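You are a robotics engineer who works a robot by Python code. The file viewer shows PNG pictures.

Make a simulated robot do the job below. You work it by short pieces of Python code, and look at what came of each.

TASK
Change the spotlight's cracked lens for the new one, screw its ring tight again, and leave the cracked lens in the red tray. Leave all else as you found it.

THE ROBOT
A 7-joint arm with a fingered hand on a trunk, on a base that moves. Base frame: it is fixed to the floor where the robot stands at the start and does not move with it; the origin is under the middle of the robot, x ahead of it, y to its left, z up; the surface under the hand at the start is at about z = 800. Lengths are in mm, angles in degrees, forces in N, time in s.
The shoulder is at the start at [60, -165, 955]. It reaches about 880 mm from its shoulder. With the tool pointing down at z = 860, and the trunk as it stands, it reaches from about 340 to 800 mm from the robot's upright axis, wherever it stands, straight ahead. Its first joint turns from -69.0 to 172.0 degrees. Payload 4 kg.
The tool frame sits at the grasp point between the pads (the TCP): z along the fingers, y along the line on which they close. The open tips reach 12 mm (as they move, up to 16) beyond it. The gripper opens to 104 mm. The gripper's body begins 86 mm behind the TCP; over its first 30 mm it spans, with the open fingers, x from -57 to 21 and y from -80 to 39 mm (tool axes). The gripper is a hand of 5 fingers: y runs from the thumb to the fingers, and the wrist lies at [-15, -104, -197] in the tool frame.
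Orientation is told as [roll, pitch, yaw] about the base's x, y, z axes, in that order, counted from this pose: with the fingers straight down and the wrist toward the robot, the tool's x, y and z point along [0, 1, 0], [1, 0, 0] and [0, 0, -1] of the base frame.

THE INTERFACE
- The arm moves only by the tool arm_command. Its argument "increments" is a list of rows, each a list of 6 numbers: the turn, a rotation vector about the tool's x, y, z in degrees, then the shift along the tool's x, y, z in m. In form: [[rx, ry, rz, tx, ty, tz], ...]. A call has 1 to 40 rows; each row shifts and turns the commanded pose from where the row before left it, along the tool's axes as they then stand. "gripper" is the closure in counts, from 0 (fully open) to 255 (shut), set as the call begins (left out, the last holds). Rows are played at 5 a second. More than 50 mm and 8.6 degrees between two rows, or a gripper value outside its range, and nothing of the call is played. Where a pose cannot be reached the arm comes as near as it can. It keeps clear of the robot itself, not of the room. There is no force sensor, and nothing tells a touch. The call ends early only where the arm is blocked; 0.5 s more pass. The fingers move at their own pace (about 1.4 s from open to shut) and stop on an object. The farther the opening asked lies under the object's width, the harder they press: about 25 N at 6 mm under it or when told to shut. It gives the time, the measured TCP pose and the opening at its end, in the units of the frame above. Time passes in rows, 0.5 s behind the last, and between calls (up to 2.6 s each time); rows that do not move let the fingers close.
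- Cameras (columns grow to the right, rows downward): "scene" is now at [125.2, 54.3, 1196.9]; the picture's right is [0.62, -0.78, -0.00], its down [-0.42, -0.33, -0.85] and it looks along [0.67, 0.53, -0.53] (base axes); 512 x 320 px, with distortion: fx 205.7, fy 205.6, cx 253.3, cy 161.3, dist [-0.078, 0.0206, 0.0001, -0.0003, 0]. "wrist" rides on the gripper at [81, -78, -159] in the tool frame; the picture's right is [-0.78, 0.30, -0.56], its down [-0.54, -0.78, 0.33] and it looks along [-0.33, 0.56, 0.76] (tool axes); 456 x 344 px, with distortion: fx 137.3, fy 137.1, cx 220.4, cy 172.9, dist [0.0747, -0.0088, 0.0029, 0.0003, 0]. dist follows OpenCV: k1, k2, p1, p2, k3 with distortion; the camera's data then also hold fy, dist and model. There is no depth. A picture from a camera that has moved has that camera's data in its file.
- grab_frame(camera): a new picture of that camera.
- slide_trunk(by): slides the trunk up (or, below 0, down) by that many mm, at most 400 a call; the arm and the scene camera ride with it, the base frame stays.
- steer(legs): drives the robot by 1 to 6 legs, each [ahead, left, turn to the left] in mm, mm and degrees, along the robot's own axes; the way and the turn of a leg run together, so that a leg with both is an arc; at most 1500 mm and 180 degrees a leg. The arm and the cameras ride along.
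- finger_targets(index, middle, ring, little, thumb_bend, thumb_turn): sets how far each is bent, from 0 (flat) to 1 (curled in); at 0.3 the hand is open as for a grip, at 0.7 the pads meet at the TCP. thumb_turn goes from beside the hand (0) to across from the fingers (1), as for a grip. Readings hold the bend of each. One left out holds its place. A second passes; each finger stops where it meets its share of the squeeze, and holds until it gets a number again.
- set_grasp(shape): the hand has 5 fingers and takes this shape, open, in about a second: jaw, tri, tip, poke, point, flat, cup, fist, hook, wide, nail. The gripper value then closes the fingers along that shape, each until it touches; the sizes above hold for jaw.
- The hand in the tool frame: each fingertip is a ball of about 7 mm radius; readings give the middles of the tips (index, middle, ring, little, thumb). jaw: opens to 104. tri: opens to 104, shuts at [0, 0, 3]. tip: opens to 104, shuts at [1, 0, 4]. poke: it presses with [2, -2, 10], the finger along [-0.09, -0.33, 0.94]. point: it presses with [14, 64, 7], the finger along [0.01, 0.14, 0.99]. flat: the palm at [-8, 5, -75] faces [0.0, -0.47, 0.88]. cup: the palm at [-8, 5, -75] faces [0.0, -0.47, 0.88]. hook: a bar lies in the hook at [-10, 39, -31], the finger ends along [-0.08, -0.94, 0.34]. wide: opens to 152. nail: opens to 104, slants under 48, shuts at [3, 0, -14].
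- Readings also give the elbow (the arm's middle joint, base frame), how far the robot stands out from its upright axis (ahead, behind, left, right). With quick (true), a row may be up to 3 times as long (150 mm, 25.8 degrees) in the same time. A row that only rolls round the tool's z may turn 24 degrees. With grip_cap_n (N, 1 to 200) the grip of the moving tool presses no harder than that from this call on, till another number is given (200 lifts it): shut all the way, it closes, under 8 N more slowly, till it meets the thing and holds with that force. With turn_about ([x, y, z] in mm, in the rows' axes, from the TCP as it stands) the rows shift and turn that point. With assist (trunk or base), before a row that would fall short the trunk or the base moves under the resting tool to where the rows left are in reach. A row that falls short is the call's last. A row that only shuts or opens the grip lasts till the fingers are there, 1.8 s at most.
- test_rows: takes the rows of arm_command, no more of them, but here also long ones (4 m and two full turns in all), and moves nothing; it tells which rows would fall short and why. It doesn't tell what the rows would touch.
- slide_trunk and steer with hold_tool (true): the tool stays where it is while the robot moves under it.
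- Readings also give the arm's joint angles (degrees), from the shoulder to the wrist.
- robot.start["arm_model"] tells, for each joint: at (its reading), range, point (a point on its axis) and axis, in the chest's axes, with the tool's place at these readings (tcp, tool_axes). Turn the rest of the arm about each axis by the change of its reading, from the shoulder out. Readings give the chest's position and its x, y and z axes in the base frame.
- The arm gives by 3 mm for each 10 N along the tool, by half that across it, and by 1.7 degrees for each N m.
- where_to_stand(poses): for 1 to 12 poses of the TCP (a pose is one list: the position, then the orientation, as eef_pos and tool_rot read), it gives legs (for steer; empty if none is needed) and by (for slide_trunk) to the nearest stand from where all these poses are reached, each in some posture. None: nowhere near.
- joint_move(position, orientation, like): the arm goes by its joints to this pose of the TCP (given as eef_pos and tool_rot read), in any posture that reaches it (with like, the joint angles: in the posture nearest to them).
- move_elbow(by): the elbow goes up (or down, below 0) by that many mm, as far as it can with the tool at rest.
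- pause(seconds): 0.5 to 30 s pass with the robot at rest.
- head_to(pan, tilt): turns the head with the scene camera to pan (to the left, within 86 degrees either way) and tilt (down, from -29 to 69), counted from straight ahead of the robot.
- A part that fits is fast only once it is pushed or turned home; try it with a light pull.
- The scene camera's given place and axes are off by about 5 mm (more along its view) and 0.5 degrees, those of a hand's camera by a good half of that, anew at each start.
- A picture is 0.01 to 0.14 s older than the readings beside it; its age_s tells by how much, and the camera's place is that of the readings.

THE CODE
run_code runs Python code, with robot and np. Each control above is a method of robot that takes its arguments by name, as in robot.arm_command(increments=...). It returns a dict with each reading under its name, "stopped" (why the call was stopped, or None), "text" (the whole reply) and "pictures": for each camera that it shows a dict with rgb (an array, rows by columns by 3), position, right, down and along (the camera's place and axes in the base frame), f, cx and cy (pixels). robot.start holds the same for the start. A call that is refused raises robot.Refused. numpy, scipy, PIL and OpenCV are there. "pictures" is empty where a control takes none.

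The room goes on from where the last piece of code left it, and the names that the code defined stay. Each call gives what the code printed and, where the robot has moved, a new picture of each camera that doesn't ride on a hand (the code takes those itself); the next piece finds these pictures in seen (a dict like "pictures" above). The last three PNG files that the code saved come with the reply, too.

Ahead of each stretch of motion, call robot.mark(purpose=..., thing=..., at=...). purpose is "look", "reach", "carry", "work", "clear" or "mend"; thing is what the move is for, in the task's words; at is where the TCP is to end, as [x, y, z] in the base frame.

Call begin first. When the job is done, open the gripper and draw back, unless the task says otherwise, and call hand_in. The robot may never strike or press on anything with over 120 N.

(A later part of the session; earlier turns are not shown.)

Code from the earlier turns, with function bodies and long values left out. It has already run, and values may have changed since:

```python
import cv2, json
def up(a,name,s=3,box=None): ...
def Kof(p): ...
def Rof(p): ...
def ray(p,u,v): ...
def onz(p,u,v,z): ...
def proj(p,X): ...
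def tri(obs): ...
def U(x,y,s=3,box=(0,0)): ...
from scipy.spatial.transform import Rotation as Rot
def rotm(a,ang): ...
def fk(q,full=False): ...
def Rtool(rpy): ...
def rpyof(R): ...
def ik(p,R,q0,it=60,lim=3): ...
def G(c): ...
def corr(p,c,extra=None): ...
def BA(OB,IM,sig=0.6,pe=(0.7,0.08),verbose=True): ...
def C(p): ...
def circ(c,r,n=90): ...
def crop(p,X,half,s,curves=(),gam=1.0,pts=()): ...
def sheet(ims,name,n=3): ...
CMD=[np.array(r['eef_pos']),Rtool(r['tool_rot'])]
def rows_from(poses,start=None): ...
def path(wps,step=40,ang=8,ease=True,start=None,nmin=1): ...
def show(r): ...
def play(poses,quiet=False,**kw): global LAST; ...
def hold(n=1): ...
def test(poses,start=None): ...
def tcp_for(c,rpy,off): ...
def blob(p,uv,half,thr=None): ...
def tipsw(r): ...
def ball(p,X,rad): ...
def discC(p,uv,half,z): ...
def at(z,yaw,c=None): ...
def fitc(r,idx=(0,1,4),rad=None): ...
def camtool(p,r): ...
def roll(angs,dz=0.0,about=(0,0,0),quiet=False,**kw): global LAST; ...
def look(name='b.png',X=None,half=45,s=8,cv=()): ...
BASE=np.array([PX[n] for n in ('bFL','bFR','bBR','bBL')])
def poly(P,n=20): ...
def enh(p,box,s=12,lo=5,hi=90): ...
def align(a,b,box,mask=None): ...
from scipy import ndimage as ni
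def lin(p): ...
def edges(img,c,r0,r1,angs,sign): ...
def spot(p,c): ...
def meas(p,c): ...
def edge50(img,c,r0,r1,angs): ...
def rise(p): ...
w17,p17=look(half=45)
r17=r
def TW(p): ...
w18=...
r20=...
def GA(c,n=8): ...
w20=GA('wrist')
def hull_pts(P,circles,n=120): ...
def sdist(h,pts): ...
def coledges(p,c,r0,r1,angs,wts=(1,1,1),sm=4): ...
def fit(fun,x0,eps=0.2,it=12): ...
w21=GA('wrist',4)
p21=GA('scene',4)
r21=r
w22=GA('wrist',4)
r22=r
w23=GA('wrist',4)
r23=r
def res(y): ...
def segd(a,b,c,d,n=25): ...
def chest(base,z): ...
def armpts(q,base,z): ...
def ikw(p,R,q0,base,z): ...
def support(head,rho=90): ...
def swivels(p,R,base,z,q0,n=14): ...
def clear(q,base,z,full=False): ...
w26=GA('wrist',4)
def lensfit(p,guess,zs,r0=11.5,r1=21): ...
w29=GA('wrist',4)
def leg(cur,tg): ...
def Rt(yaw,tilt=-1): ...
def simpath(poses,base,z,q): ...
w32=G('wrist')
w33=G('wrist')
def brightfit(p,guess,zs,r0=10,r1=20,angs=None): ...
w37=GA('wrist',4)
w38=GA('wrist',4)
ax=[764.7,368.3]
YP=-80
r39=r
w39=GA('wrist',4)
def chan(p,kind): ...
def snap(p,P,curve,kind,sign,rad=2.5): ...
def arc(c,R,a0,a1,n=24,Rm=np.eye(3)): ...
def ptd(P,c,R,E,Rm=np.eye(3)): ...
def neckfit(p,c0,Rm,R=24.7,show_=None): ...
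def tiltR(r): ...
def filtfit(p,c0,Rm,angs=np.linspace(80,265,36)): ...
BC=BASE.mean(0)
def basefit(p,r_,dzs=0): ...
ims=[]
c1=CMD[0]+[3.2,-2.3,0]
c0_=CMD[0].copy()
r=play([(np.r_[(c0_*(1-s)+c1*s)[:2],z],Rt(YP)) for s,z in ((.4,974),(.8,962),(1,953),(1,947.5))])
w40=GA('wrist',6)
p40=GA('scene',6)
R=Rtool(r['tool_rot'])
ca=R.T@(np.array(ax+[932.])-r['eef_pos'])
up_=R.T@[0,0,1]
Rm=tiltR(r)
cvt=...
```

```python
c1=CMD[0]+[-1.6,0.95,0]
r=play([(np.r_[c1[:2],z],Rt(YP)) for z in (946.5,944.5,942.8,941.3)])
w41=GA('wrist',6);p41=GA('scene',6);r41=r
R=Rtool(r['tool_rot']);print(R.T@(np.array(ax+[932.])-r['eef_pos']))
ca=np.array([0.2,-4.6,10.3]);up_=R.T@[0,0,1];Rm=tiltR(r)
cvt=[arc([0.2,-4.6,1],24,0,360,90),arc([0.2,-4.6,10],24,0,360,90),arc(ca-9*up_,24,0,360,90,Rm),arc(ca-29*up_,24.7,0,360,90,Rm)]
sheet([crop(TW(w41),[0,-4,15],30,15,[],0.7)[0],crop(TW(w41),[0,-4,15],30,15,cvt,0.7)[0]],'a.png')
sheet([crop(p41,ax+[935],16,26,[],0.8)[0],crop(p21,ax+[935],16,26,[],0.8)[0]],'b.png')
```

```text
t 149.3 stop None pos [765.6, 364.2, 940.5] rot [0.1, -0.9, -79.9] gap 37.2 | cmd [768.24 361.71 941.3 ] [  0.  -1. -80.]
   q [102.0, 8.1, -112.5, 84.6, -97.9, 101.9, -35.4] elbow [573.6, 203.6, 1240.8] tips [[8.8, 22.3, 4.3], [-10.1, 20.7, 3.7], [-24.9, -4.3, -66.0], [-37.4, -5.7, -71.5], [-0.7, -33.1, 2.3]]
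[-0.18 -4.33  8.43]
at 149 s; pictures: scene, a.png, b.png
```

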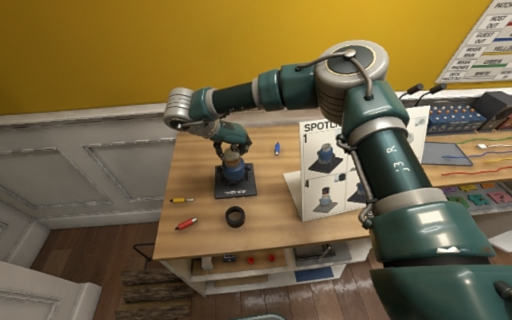

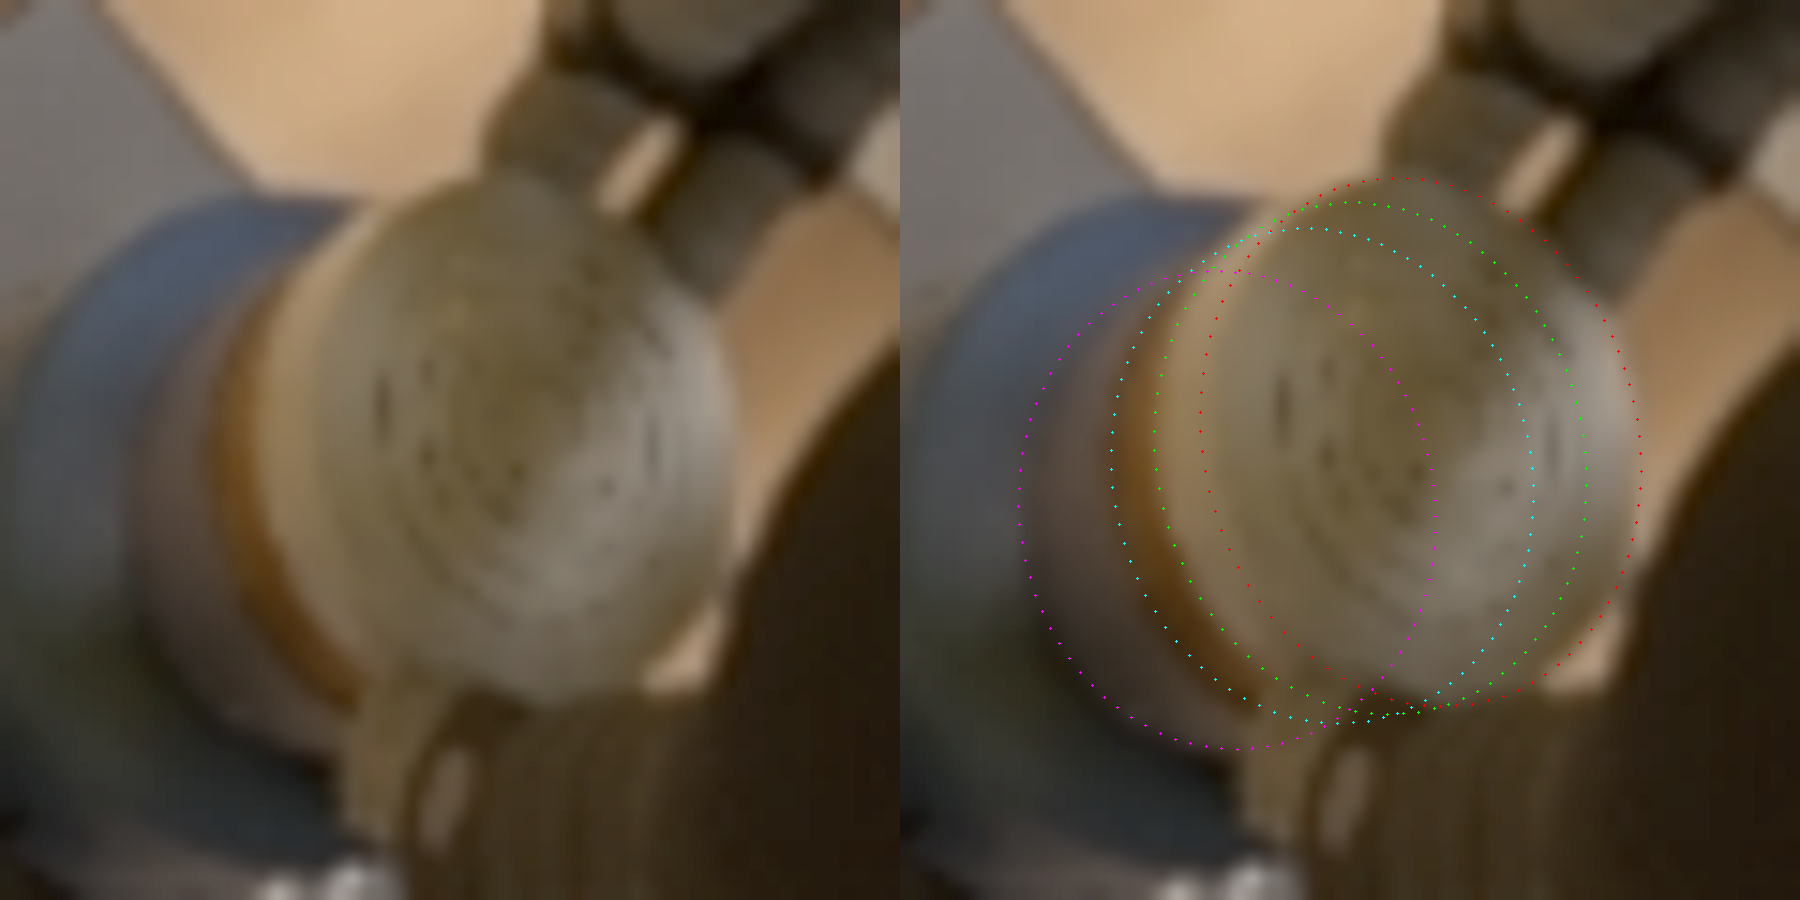

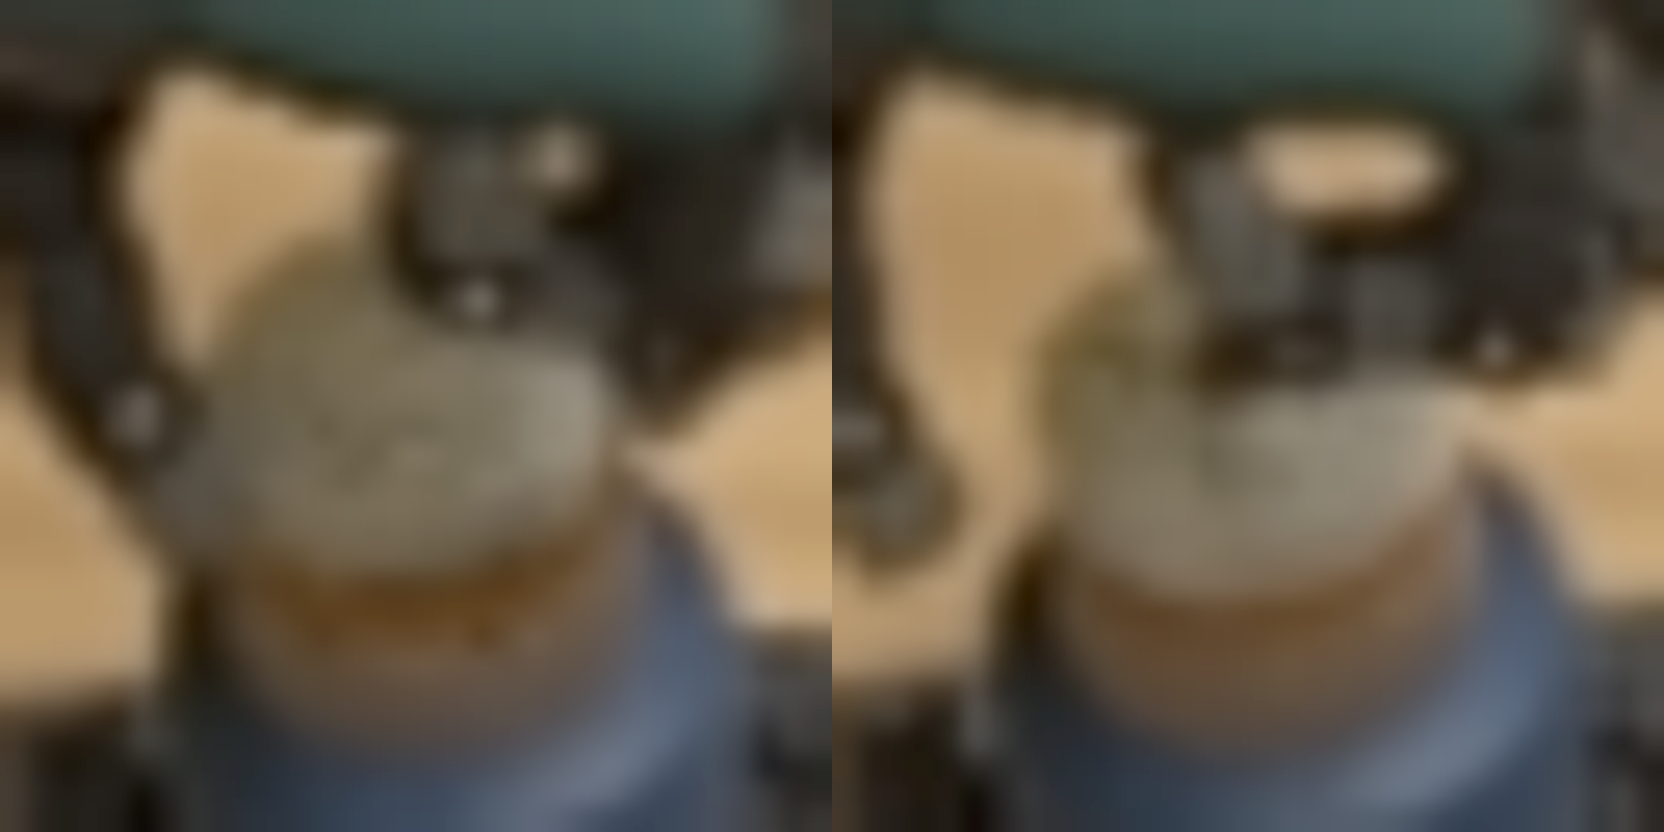

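```python
c1=CMD[0]+[-0.4,-0.4,0]
r=play([(np.r_[c1[:2],z],Rt(YP)) for z in (940.5,939.2)])
w42=GA('wrist',6);p42=GA('scene',6);r42=r
print('base shift',align(w41,w42,(165,175,200,205)),align(w40,w41,(165,175,200,205)),'lens',align(w41,w42,(222,185,240,210)))
print('scene hand',align(p41,p42,(205,118,245,146)),align(p40,p41,(205,118,245,146)))
sheet([crop(TW(w42),[0,-4,15],30,15,[],0.7)[0],crop(TW(w42),[0,-4,15],30,15,cvt,0.7)[0]],'a.png')
sheet([crop(p42,ax+[935],16,26,[],0.8)[0],crop(p21,ax+[935],16,26,[],0.8)[0]],'b.png')
```

```text
t 150.1 stop None pos [764.7, 364.3, 940.4] rot [0.2, -0.8, -79.9] gap 37.3 | cmd [767.84 361.31 939.2 ] [  0.  -1. -80.]
   q [101.9, 8.2, -112.5, 84.6, -98.0, 101.8, -35.3] elbow [571.9, 205.0, 1238.8] tips [[8.8, 22.3, 4.3], [-10.1, 20.7, 3.7], [-24.9, -4.3, -66.0], [-37.4, -5.7, -71.5], [-0.7, -33.1, 2.3]]
base shift [0.22, -0.15, 1.0] [0.39, -1.44, 0.99] lens [0.09, -0.06, 1.0]
scene hand [0.09, 0.33, 0.99] [0.23, 1.93, 0.98]
at 150 s; pictures: scene, a.png, b.png
```

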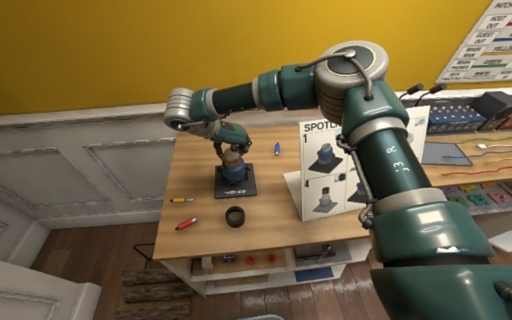

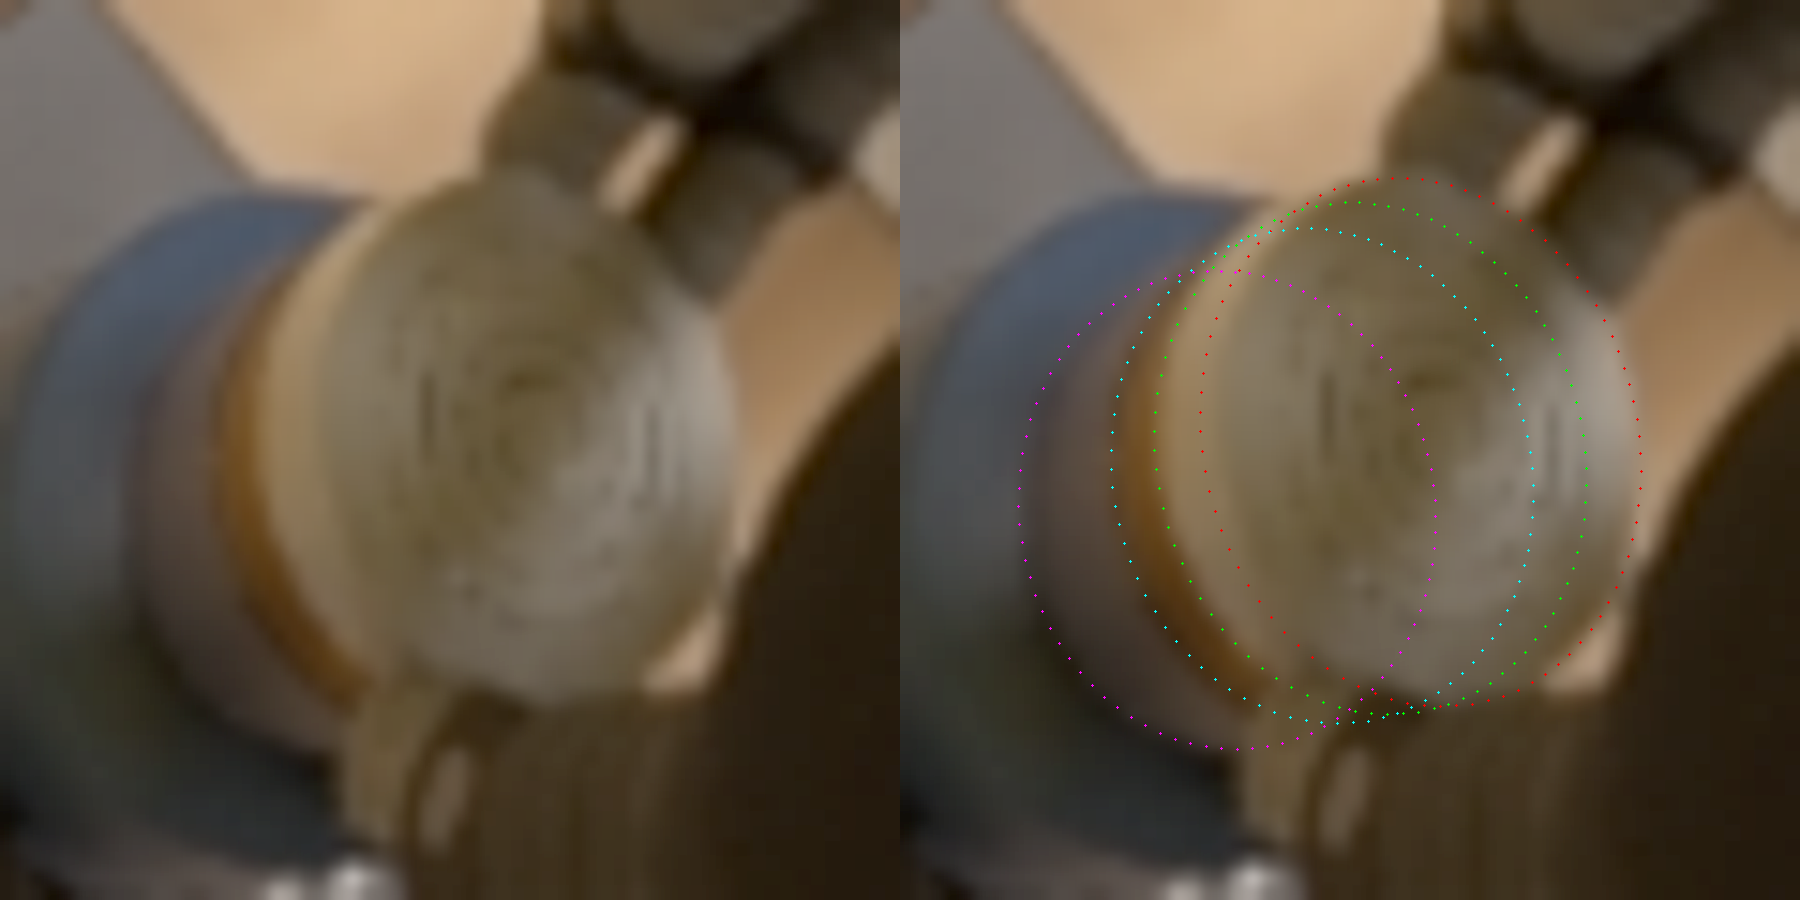

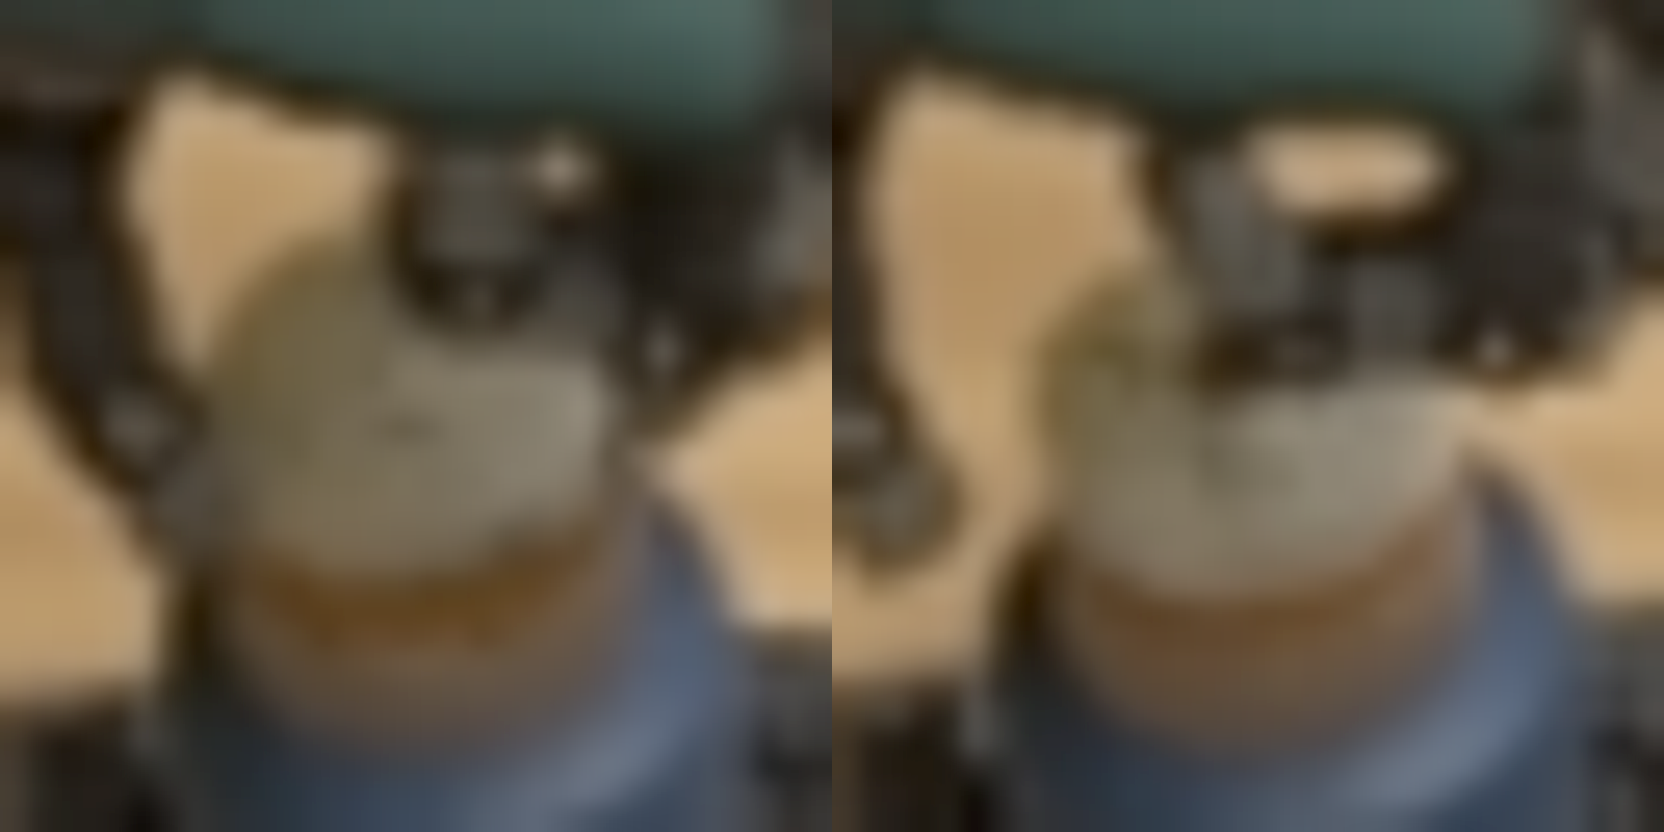

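```python
print(align(w32,w33,(208,188,228,210)),r42['bend'])
sheet([crop(TW(w32),[0,0,5],30,15,[],0.8)[0],crop(TW(w33),[0,0,5],30,15,[],0.8)[0]],'a.png')
```

```text
[-1.04, 1.16, 0.64] [0.58, 0.59, 1.0, 1.0, 0.55, 1.0]
at 150 s; pictures: a.png
```

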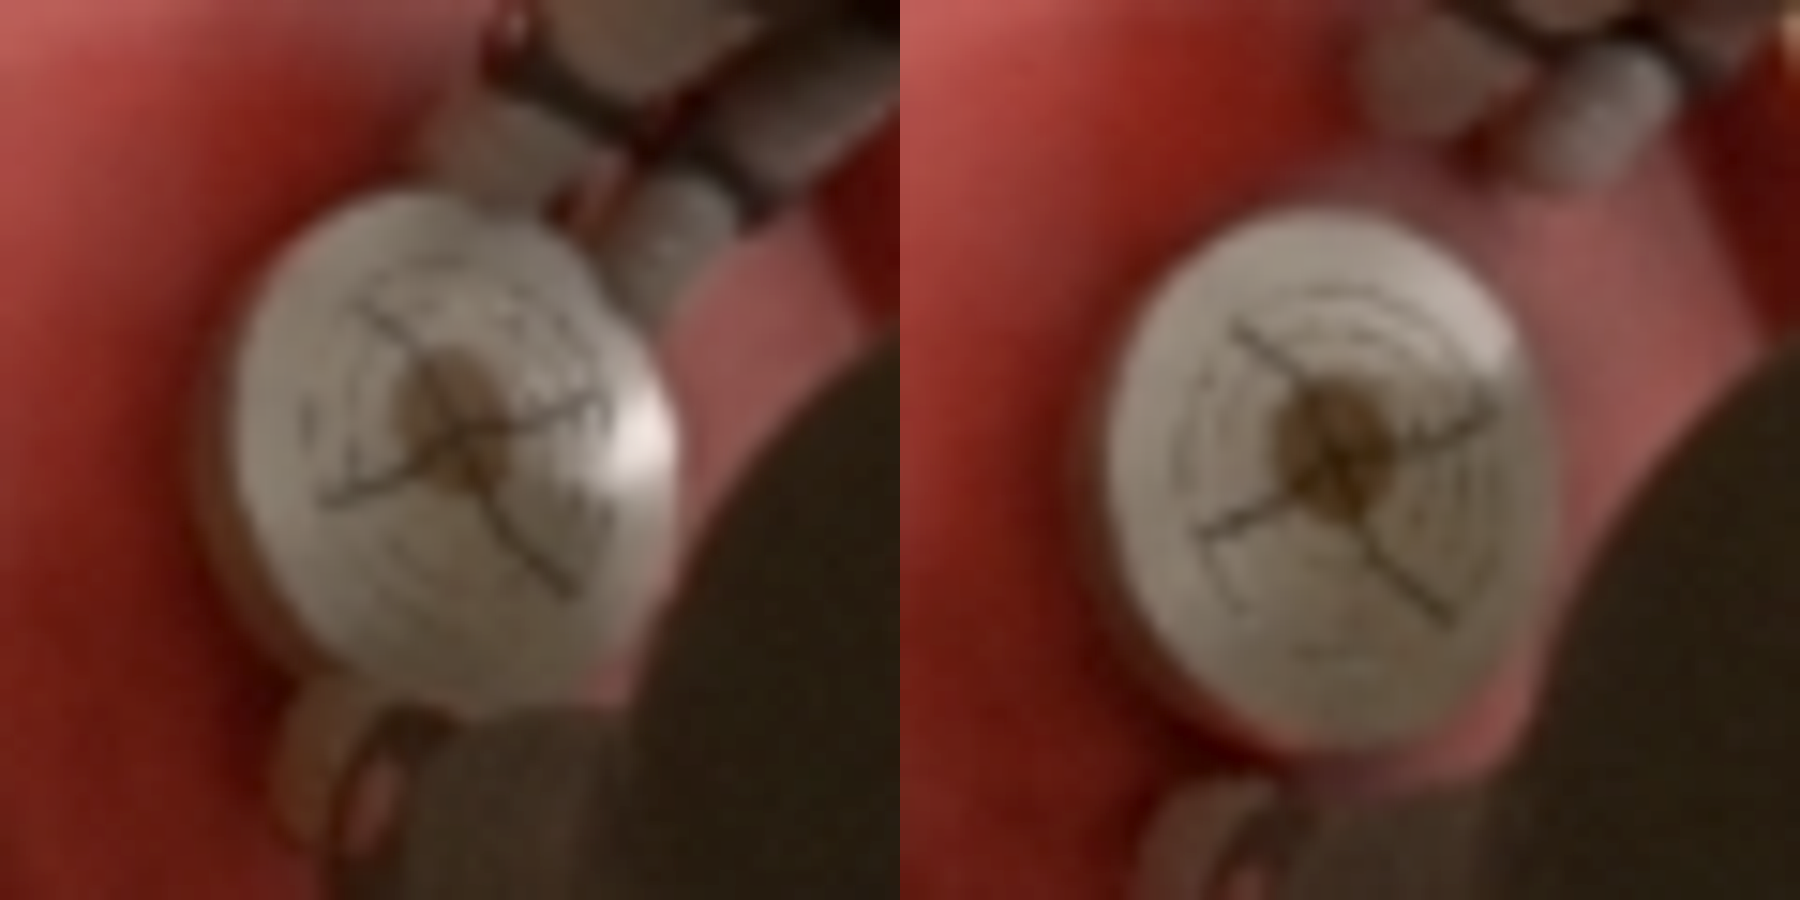

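```python
robot.mark(purpose="clear", thing="new lens", at=[765,364,985])
r=play([(CMD[0]+[0,0,0.8],CMD[1])]*3,gripper=70)
w43=GA('wrist',6);p43=GA('scene',6);r43=r
print('base shift',align(w42,w43,(165,175,200,205)),'lens',align(w42,w43,(222,188,238,208)))
sheet([crop(TW(w43),[0,-4,15],30,15,[],0.7)[0],crop(TW(w43),[0,-4,15],30,15,cvt,0.7)[0]],'a.png')
sheet([crop(p43,ax+[935],16,26,[],0.8)[0],crop(p21,ax+[935],16,26,[],0.8)[0]],'b.png')
```

```text
t 151.8 stop None pos [764.5, 364.2, 938.4] rot [0.1, -0.9, -79.9] gap 76.0 | cmd [767.84 361.31 940.  ] [  0.  -1. -80.]
   q [101.7, 8.1, -112.6, 84.6, -98.1, 101.8, -35.2] elbow [574.0, 206.4, 1234.5] tips [[9.1, 43.9, 3.9], [-8.8, 44.4, 4.9], [-25.9, -7.7, -56.6], [-36.1, -8.4, -62.5], [0.0, -45.7, 2.7]]
base shift [0.11, -0.31, 0.98] lens [0.13, -1.0, 0.76]
at 152 s; pictures: scene, a.png, b.png
```

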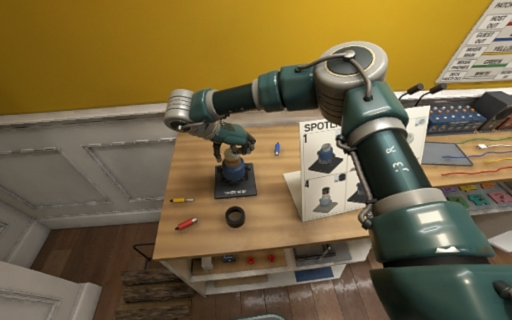

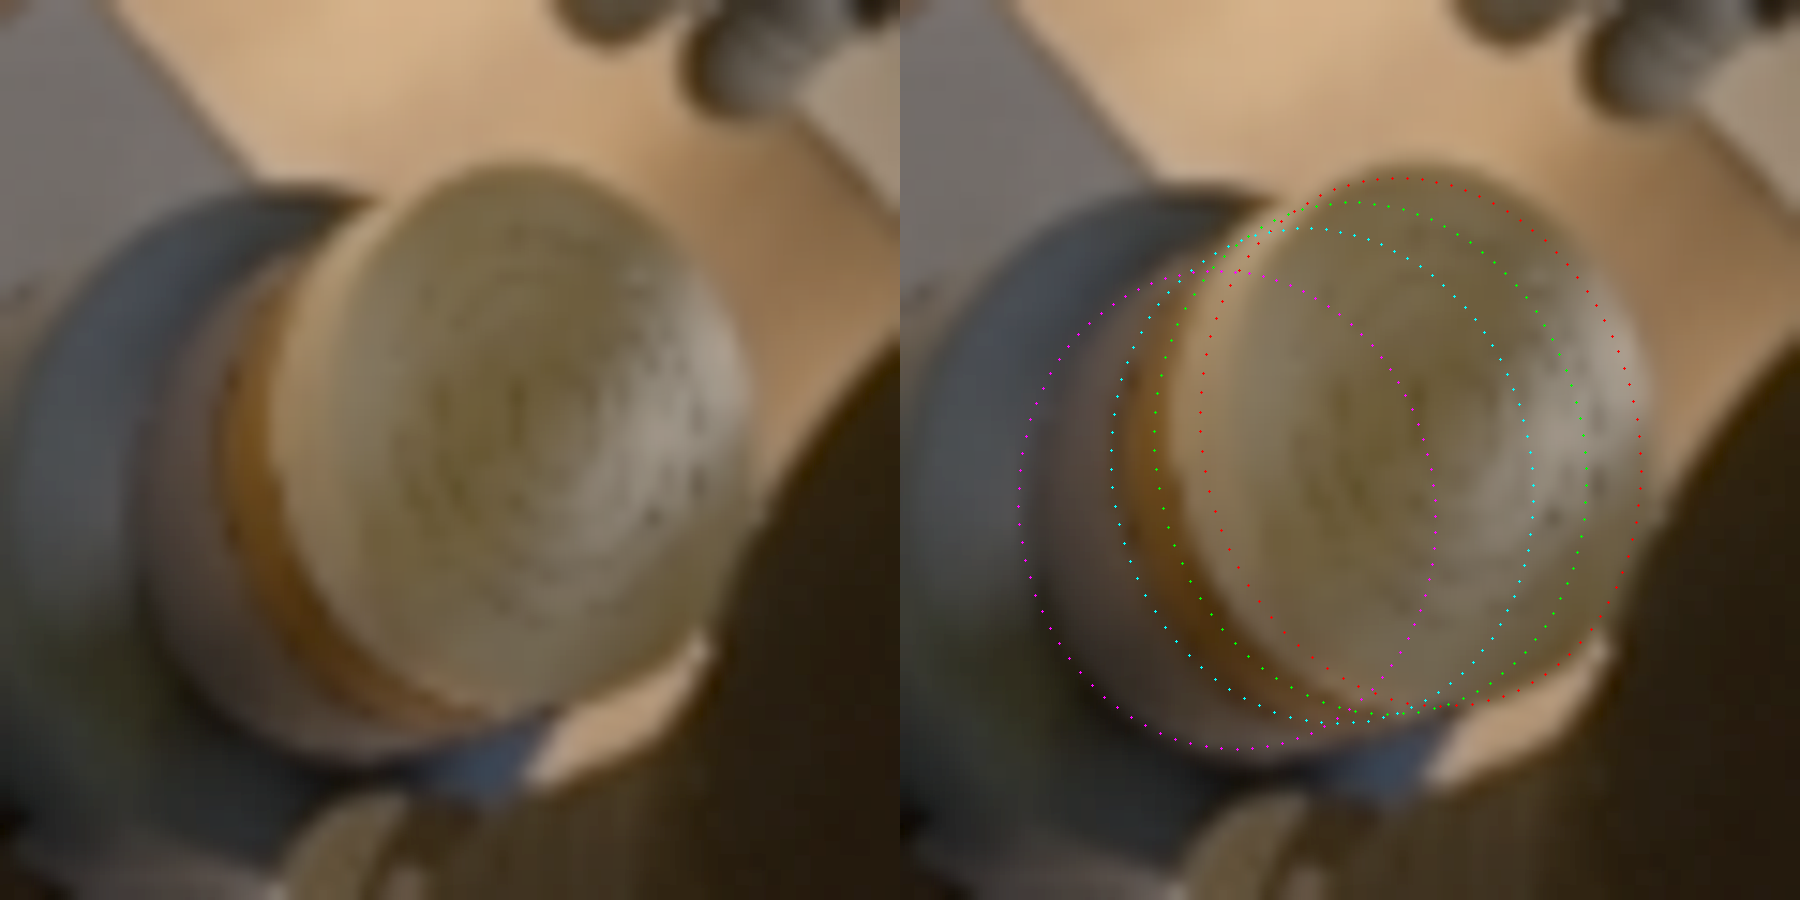

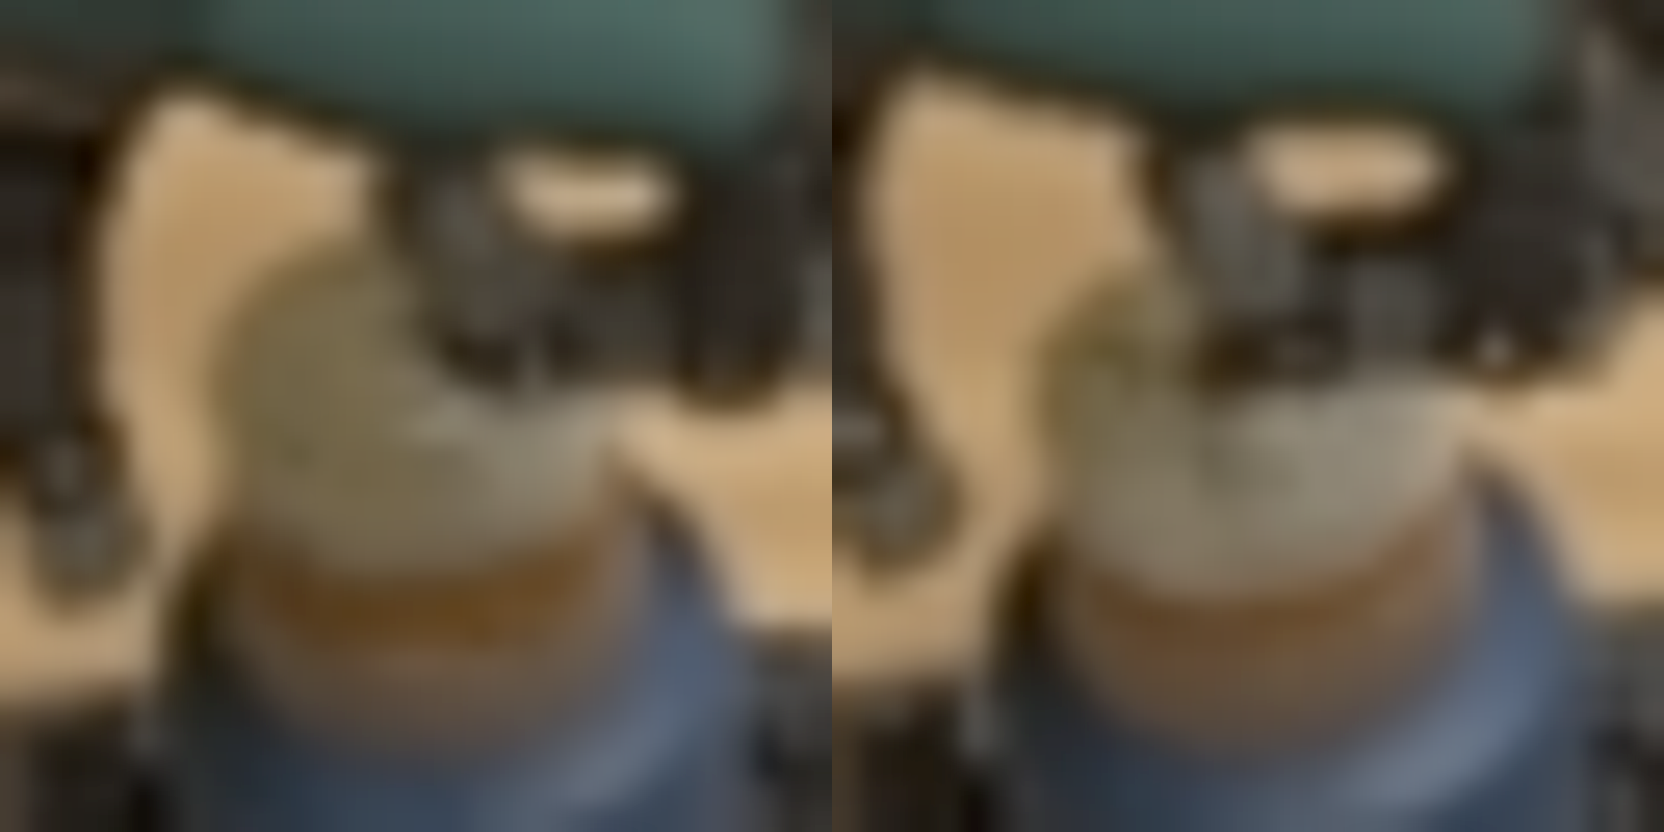

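```python
CMD[0]=CMD[0]+[-3.0,2.6,-0.9]
robot.mark(purpose="reach", thing="spotlight's ring", at=[625,398,821])
pl=[(CMD[0]+[0,0,dz],CMD[1]) for dz in (8,22)]
pl+=path([([745,370,990],Rt(-68,0)),([680,388,975],Rt(-25,0)),([630,397,915],Rt(12,0)),([625,398,852],Rt(20,0))],step=38,start=pl[-1])
t=test(pl+[(np.array([625,398,821.]),Rt(20,0))])
if 'every row is in reach' in t:
    r=play(pl,gripper=55);r44=r
    w44=GA('wrist',6);p44=GA('scene',4)
    cv=[circ(ax+[940.5],24),circ(ax+[931.5],24),circ(ax+[922.5],24),circ(ax+[903],24.7)]
    sheet([crop(w44,ax+[925],30,14,[],0.9)[0],crop(w44,ax+[925],30,14,cv,0.9)[0]],'a.png')
    cvr=[circ([625,398,832.5],28),circ([625,398,832.5],19),circ([625,398,802.5],28)]
    sheet([crop(w44,[625,398,820],30,14,cvr,0.7)[0],crop(p44,ax+[930],16,26,cv,0.9)[0]],'b.png')
```

```text
every row is in reach
fingertips at the last pose, as now bent (base frame): [[663.0, 421.0, 816.0], [670.0, 404.0, 816.0], [626.0, 371.0, 876.0], [630.0, 361.0, 883.0], [582.0, 381.0, 817.0]]
t 155.4 stop None pos [624.9, 397.9, 852.7] rot [0.0, 0.2, 20.3] gap 82.3 | cmd [625. 398. 852.] [ 0.  0. 20.]
   q [97.9, 34.0, -124.6, 130.4, -147.9, 56.6, -88.6] elbow [509.2, 68.4, 1202.4] tips [[9.0, 47.6, 4.2], [-8.6, 48.0, 4.4], [-25.4, -6.8, -55.6], [-36.2, -7.8, -61.4], [-0.7, -49.7, 2.7]]
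at 155 s; pictures: scene, a.png, b.png
```

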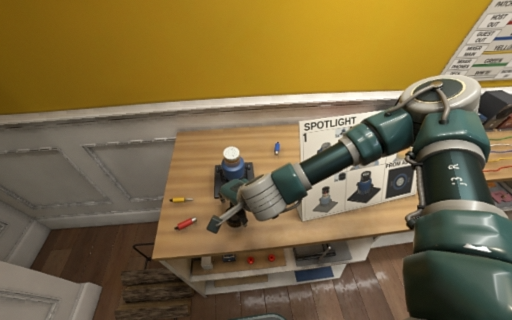

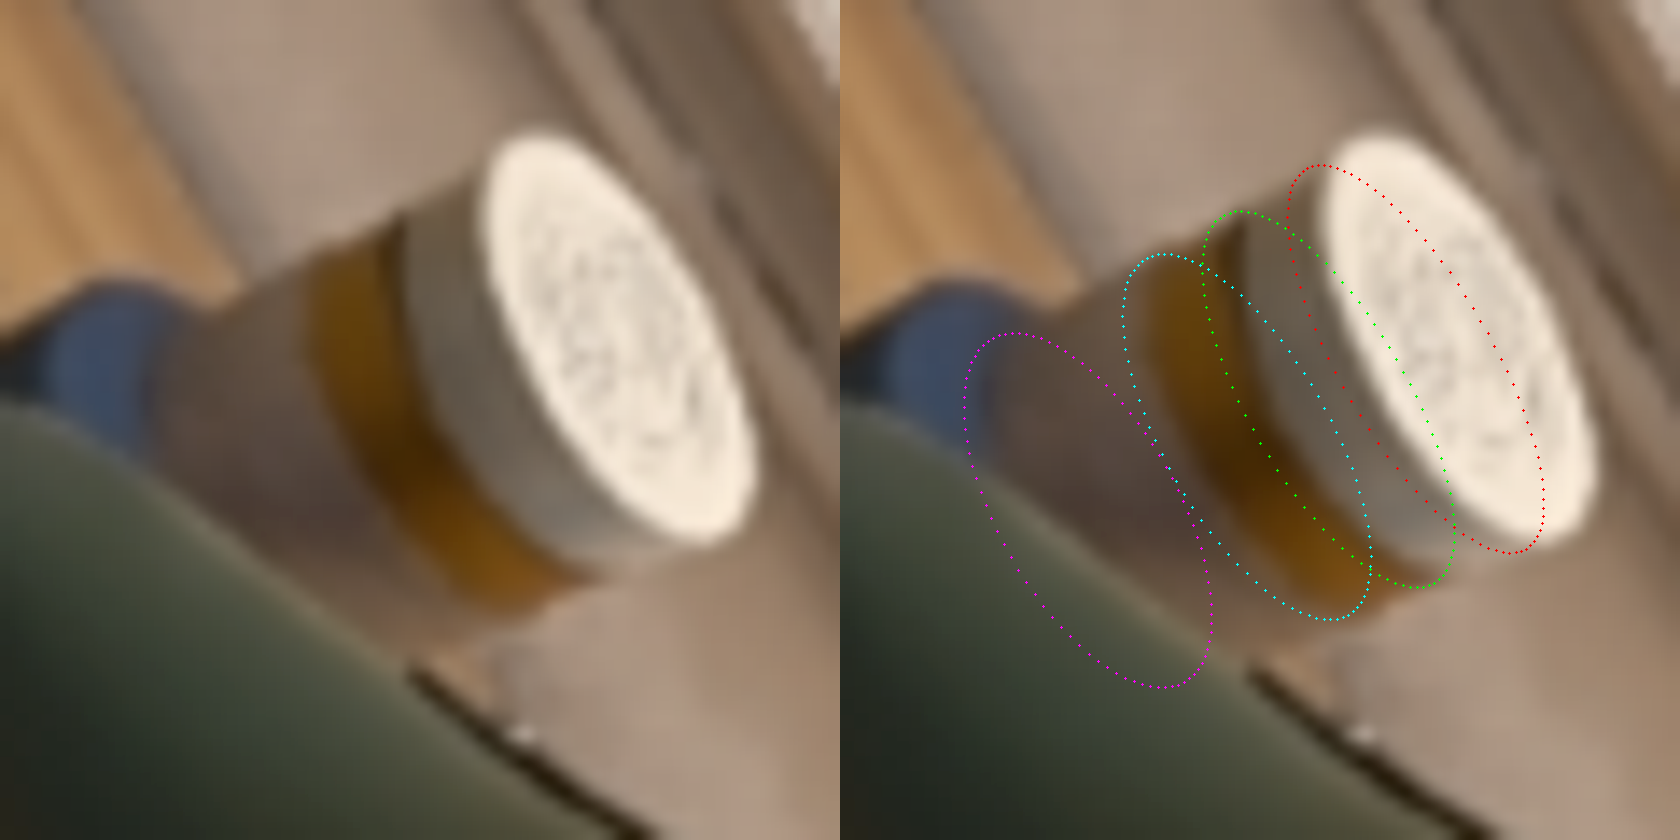

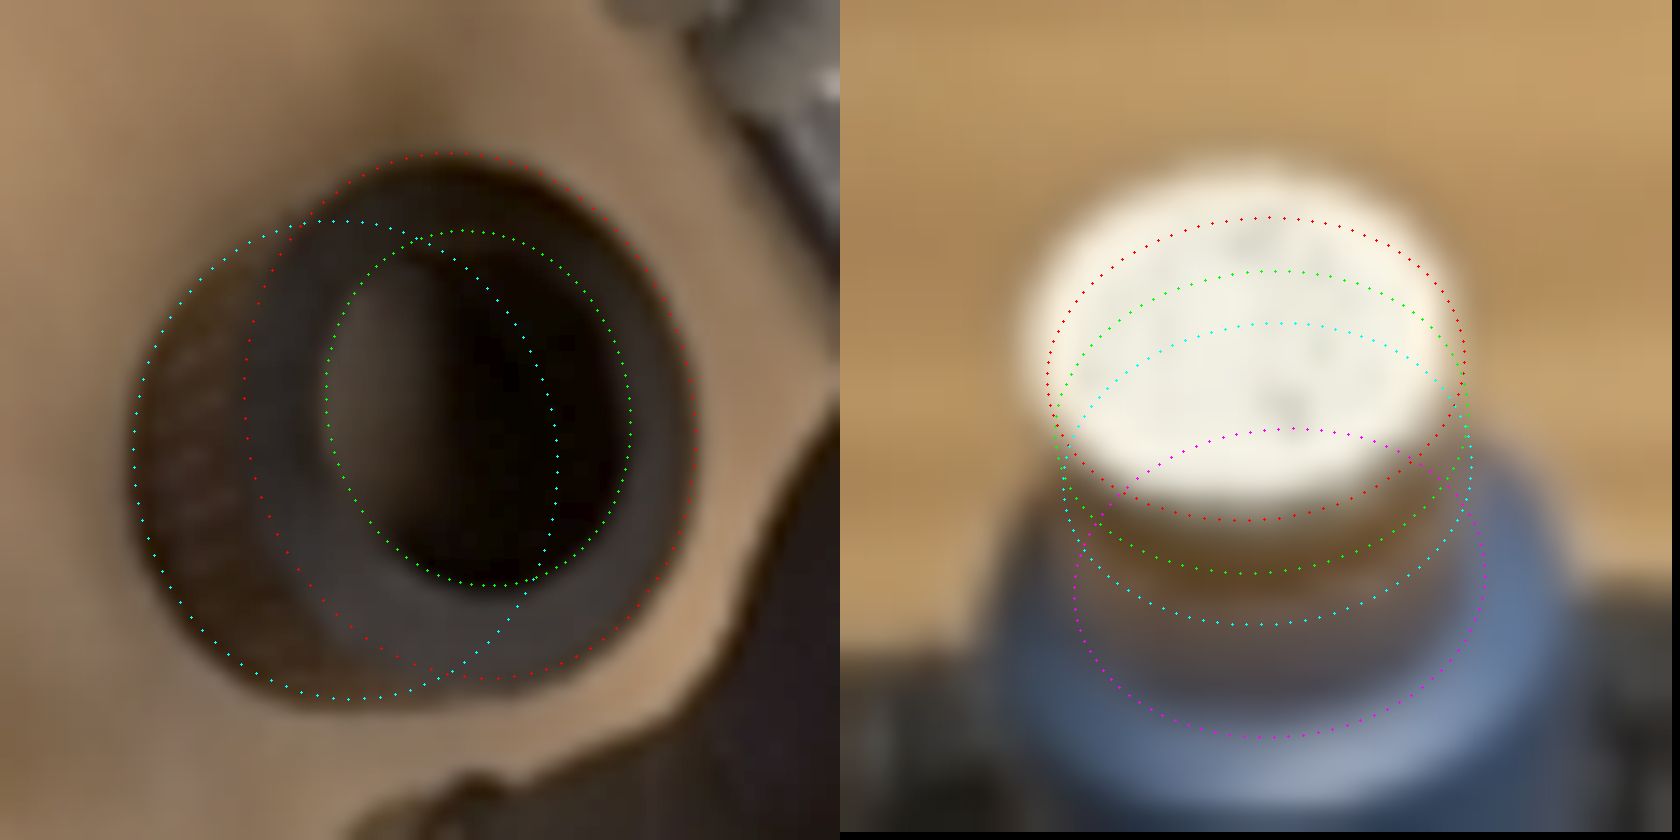

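```python
def snapc(p,P,X,cen,rad=2.0,w=(1,1,1),lum=False):
    uv=proj(P,X);tg=np.gradient(uv,axis=0);n=np.c_[tg[:,1],-tg[:,0]];n/=np.linalg.norm(n,axis=1)[:,None]
    a=p['rgb'].astype(float);out=[];t=np.arange(-rad-1,rad+1,0.05)
    for u,d in zip(uv,n):
        Q=u+t[:,None]*d;v=np.array([ni.gaussian_filter1d(ni.map_coordinates(a[...,k],[Q[:,1],Q[:,0]],order=3),8) for k in range(3)])
        g=np.abs(np.gradient(v.mean(0))) if lum else np.linalg.norm(np.gradient(v,axis=1)*np.array(w)[:,None],axis=0)
        out.append(Q[20+np.argmax(g[20:-20])])
    return np.array(out)
def viewaz(P): d=np.array(P['position'][:2])-ax;return np.degrees(np.arctan2(d[1],d[0]))
def cfit(p,c,R,a0,a1,free,lum=False,rad=2.0,n=30,it=2):
    P=C(p);az=viewaz(P);x=np.r_[c,R].astype(float)
    for _ in range(it):
        E=snapc(p,P,arc(x[:3],x[3],az+a0,az+a1,n),None,rad,lum=lum)
        def f(y):
            z=x.copy();z[free]=y;return ptd(P,z[:3],z[3],E)
        y,e=fit(f,x[free]);x[free]=y
    return x,e,E
def showE(p,X,Es,half=30,s=14):
    im,(x0,y0)=crop(p,X,half,s,[],0.8)
    for E,col in zip(Es,[(255,0,0),(0,255,0),(0,255,255),(255,0,255)]):
        for a_ in (E-[x0,y0]+.5)*s: cv2.circle(im,(int(a_[0]),int(a_[1])),2,col,-1)
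    return im
ims=[]
for n,p in [('w26',w26),('w29',w29)]:
    a,e,E1=cfit(p,ax+[933.],24,-180,180,[0,1,2],rad=1.2,n=50)
    b,e2,E2=cfit(p,[a[0],a[1],a[2]-9],24,-70,70,[2])
    c_,e3,E3=cfit(p,[a[0],a[1],a[2]-29],24.7,-70,70,[2])
    print(n,viewaz(C(p)).round(),'filter top',a,round(e,2),'bottom',b[2]-a[2],round(e2,2),'junction',c_[2]-a[2],round(e3,2))
    ims.append(showE(p,ax+[920],[E1,E2,E3],34,9))
p=w44
a,e,E1=cfit(p,ax+[945.],24,-180,180,[0,1,2],rad=1.5,n=50,lum=True)
b,e2,E2=cfit(p,[a[0],a[1],a[2]-9],24,-70,70,[2])
c_,e3,E3=cfit(p,[a[0],a[1],a[2]-19],24,-70,70,[2])
d_,e4,E4=cfit(p,[a[0],a[1],a[2]-39],24.7,-80,-25,[2])
print('w44',viewaz(C(p)).round(),'lens top',a,round(e,2),'lens bottom',b[2]-a[2],round(e2,2),'filter bottom',c_[2]-a[2],round(e3,2),'junction',d_[2]-a[2],round(e4,2))
ims.append(showE(p,ax+[925],[E1,E2,E3,E4],34,9))
sheet(ims,'a.png')
P=C(w44);d=np.array(ax+[935.])-P['position'];print('elev',np.degrees(np.arctan2(-d[2],np.hypot(*d[:2]))))
```

```text
w26 169.0 filter top [771.79 366.61 931.75  24.  ] 0.5 bottom -10.285989116117321 0.32 junction -31.536833725048268 0.19
w29 170.0 filter top [768.68 367.64 931.51  24.  ] 0.33 bottom -9.27396317535613 0.17 junction -30.06615090925186 0.11
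w44 162.0 lens top [759.62 370.53 947.12  24.  ] 0.62 lens bottom -10.865952868426689 0.23 filter bottom -19.901180688155137 0.2 junction -39.25007596434648 0.1
elev 17.153281647158742
at 155 s; pictures: a.png
```

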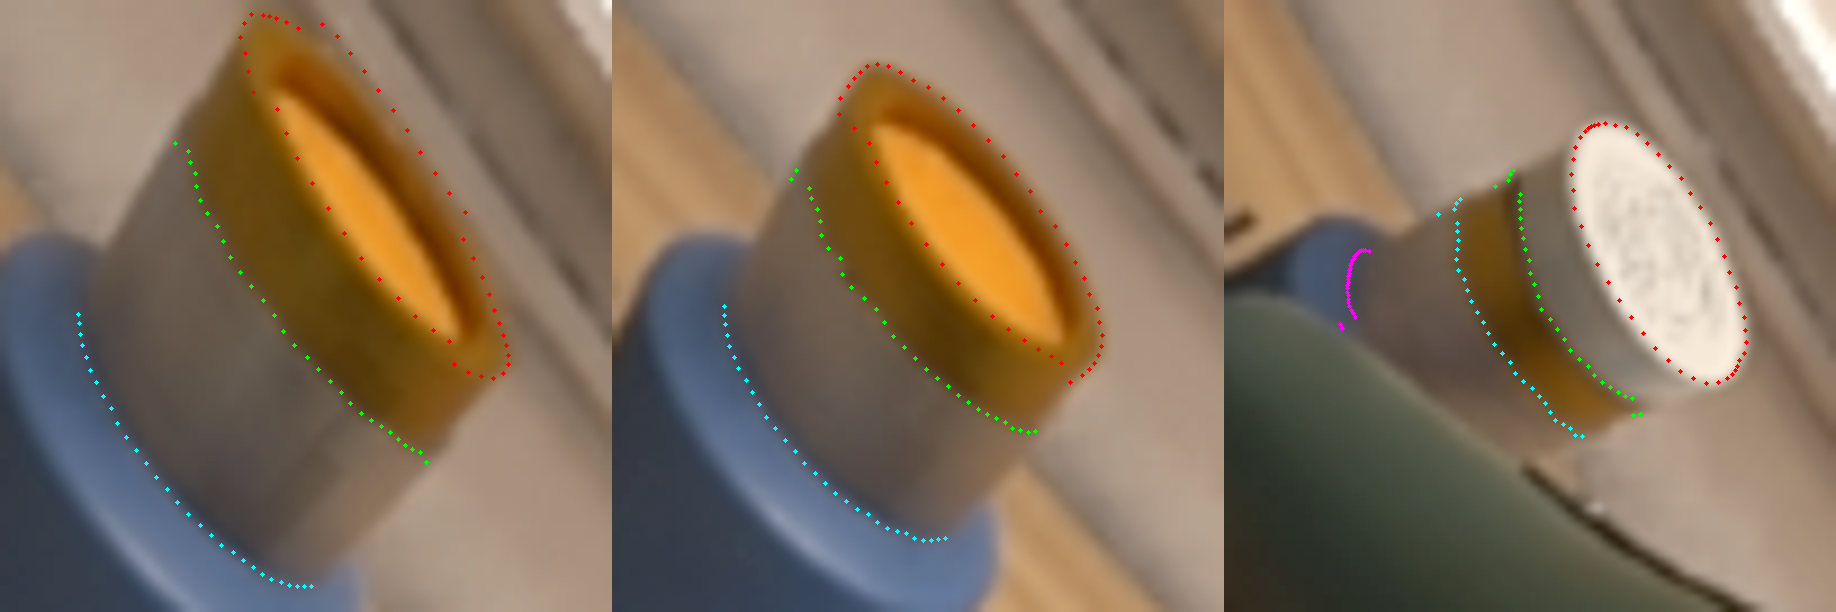

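```python
def ringfit(p,guess,ztop,angs,r0=14,r1=27,H=30,R=28.2):
    P=C(TW(p));c=proj(P,[guess[0],guess[1],ztop+H/2])[0];a=np.log(p['rgb'].astype(float).mean(2)+20)
    E=edges(p['rgb'].astype(float).mean(2),c,r0,r1,np.radians(angs),1)
    x,e=fit(lambda x:sdist(hull_pts(P,[([x[0],x[1],ztop+.5],R),([x[0],x[1],ztop+H-.5],R)]),E),guess[:2]);return x,e,E
x,e,E=ringfit(w44,[0,0],20,np.linspace(0,360,48,endpoint=False),15,25);print(x,e)
c1=CMD[0]+CMD[1]@[x[0],x[1],0];print(c1)
r=play([(np.r_[c1[:2],z],CMD[1]) for z in (843,831,823.5,820.8)],gripper=70)
r=play(hold(1),gripper=255,grip_cap_n=200);print(fitc(r))
w45=GA('wrist',4);r45=r
cvh=[circ([0,0,-11.5],28.2),circ([0,0,-11.5],19),circ([0,0,18.5],28.2)]
sheet([crop(TW(w45),[0,0,0],36,12,cvh,0.55)[0],crop(TW(w18),[0,0,0],36,12,cvh,0.55)[0]],'a.png')
```

```text
[ 0.2  -0.97] 0.43691527619997694
[624.02 397.85 852.  ]
t 156.8 stop None pos [623.4, 397.8, 821.0] rot [0.0, 0.1, 20.2] gap 77.5 | cmd [624.02 397.85 820.8 ] [ 0.  0. 20.]
   q [91.6, 34.3, -123.7, 128.1, -152.7, 57.3, -89.2] elbow [507.6, 64.7, 1166.2] tips [[9.2, 44.2, 3.8], [-9.2, 45.0, 3.2], [-25.4, -6.7, -55.3], [-36.0, -7.3, -61.7], [-0.6, -45.8, 3.2]]
t 159.3 stop None pos [623.2, 397.7, 821.4] rot [0.0, 0.1, 20.2] gap 45.1 | cmd [624.02 397.85 820.8 ] [ 0.  0. 20.]
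   q [91.5, 34.5, -123.8, 128.1, -152.8, 57.2, -89.2] elbow [507.1, 64.5, 1165.2] tips [[9.0, 31.4, 4.6], [-7.5, 29.6, 3.2], [-23.0, -7.2, -61.4], [-35.5, -7.8, -66.8], [-0.6, -34.3, 2.9]]
(array([620.37, 401.17,  33.2 ]), array([816.75, 818.15, 818.56]))
at 159 s; pictures: scene, a.png
```

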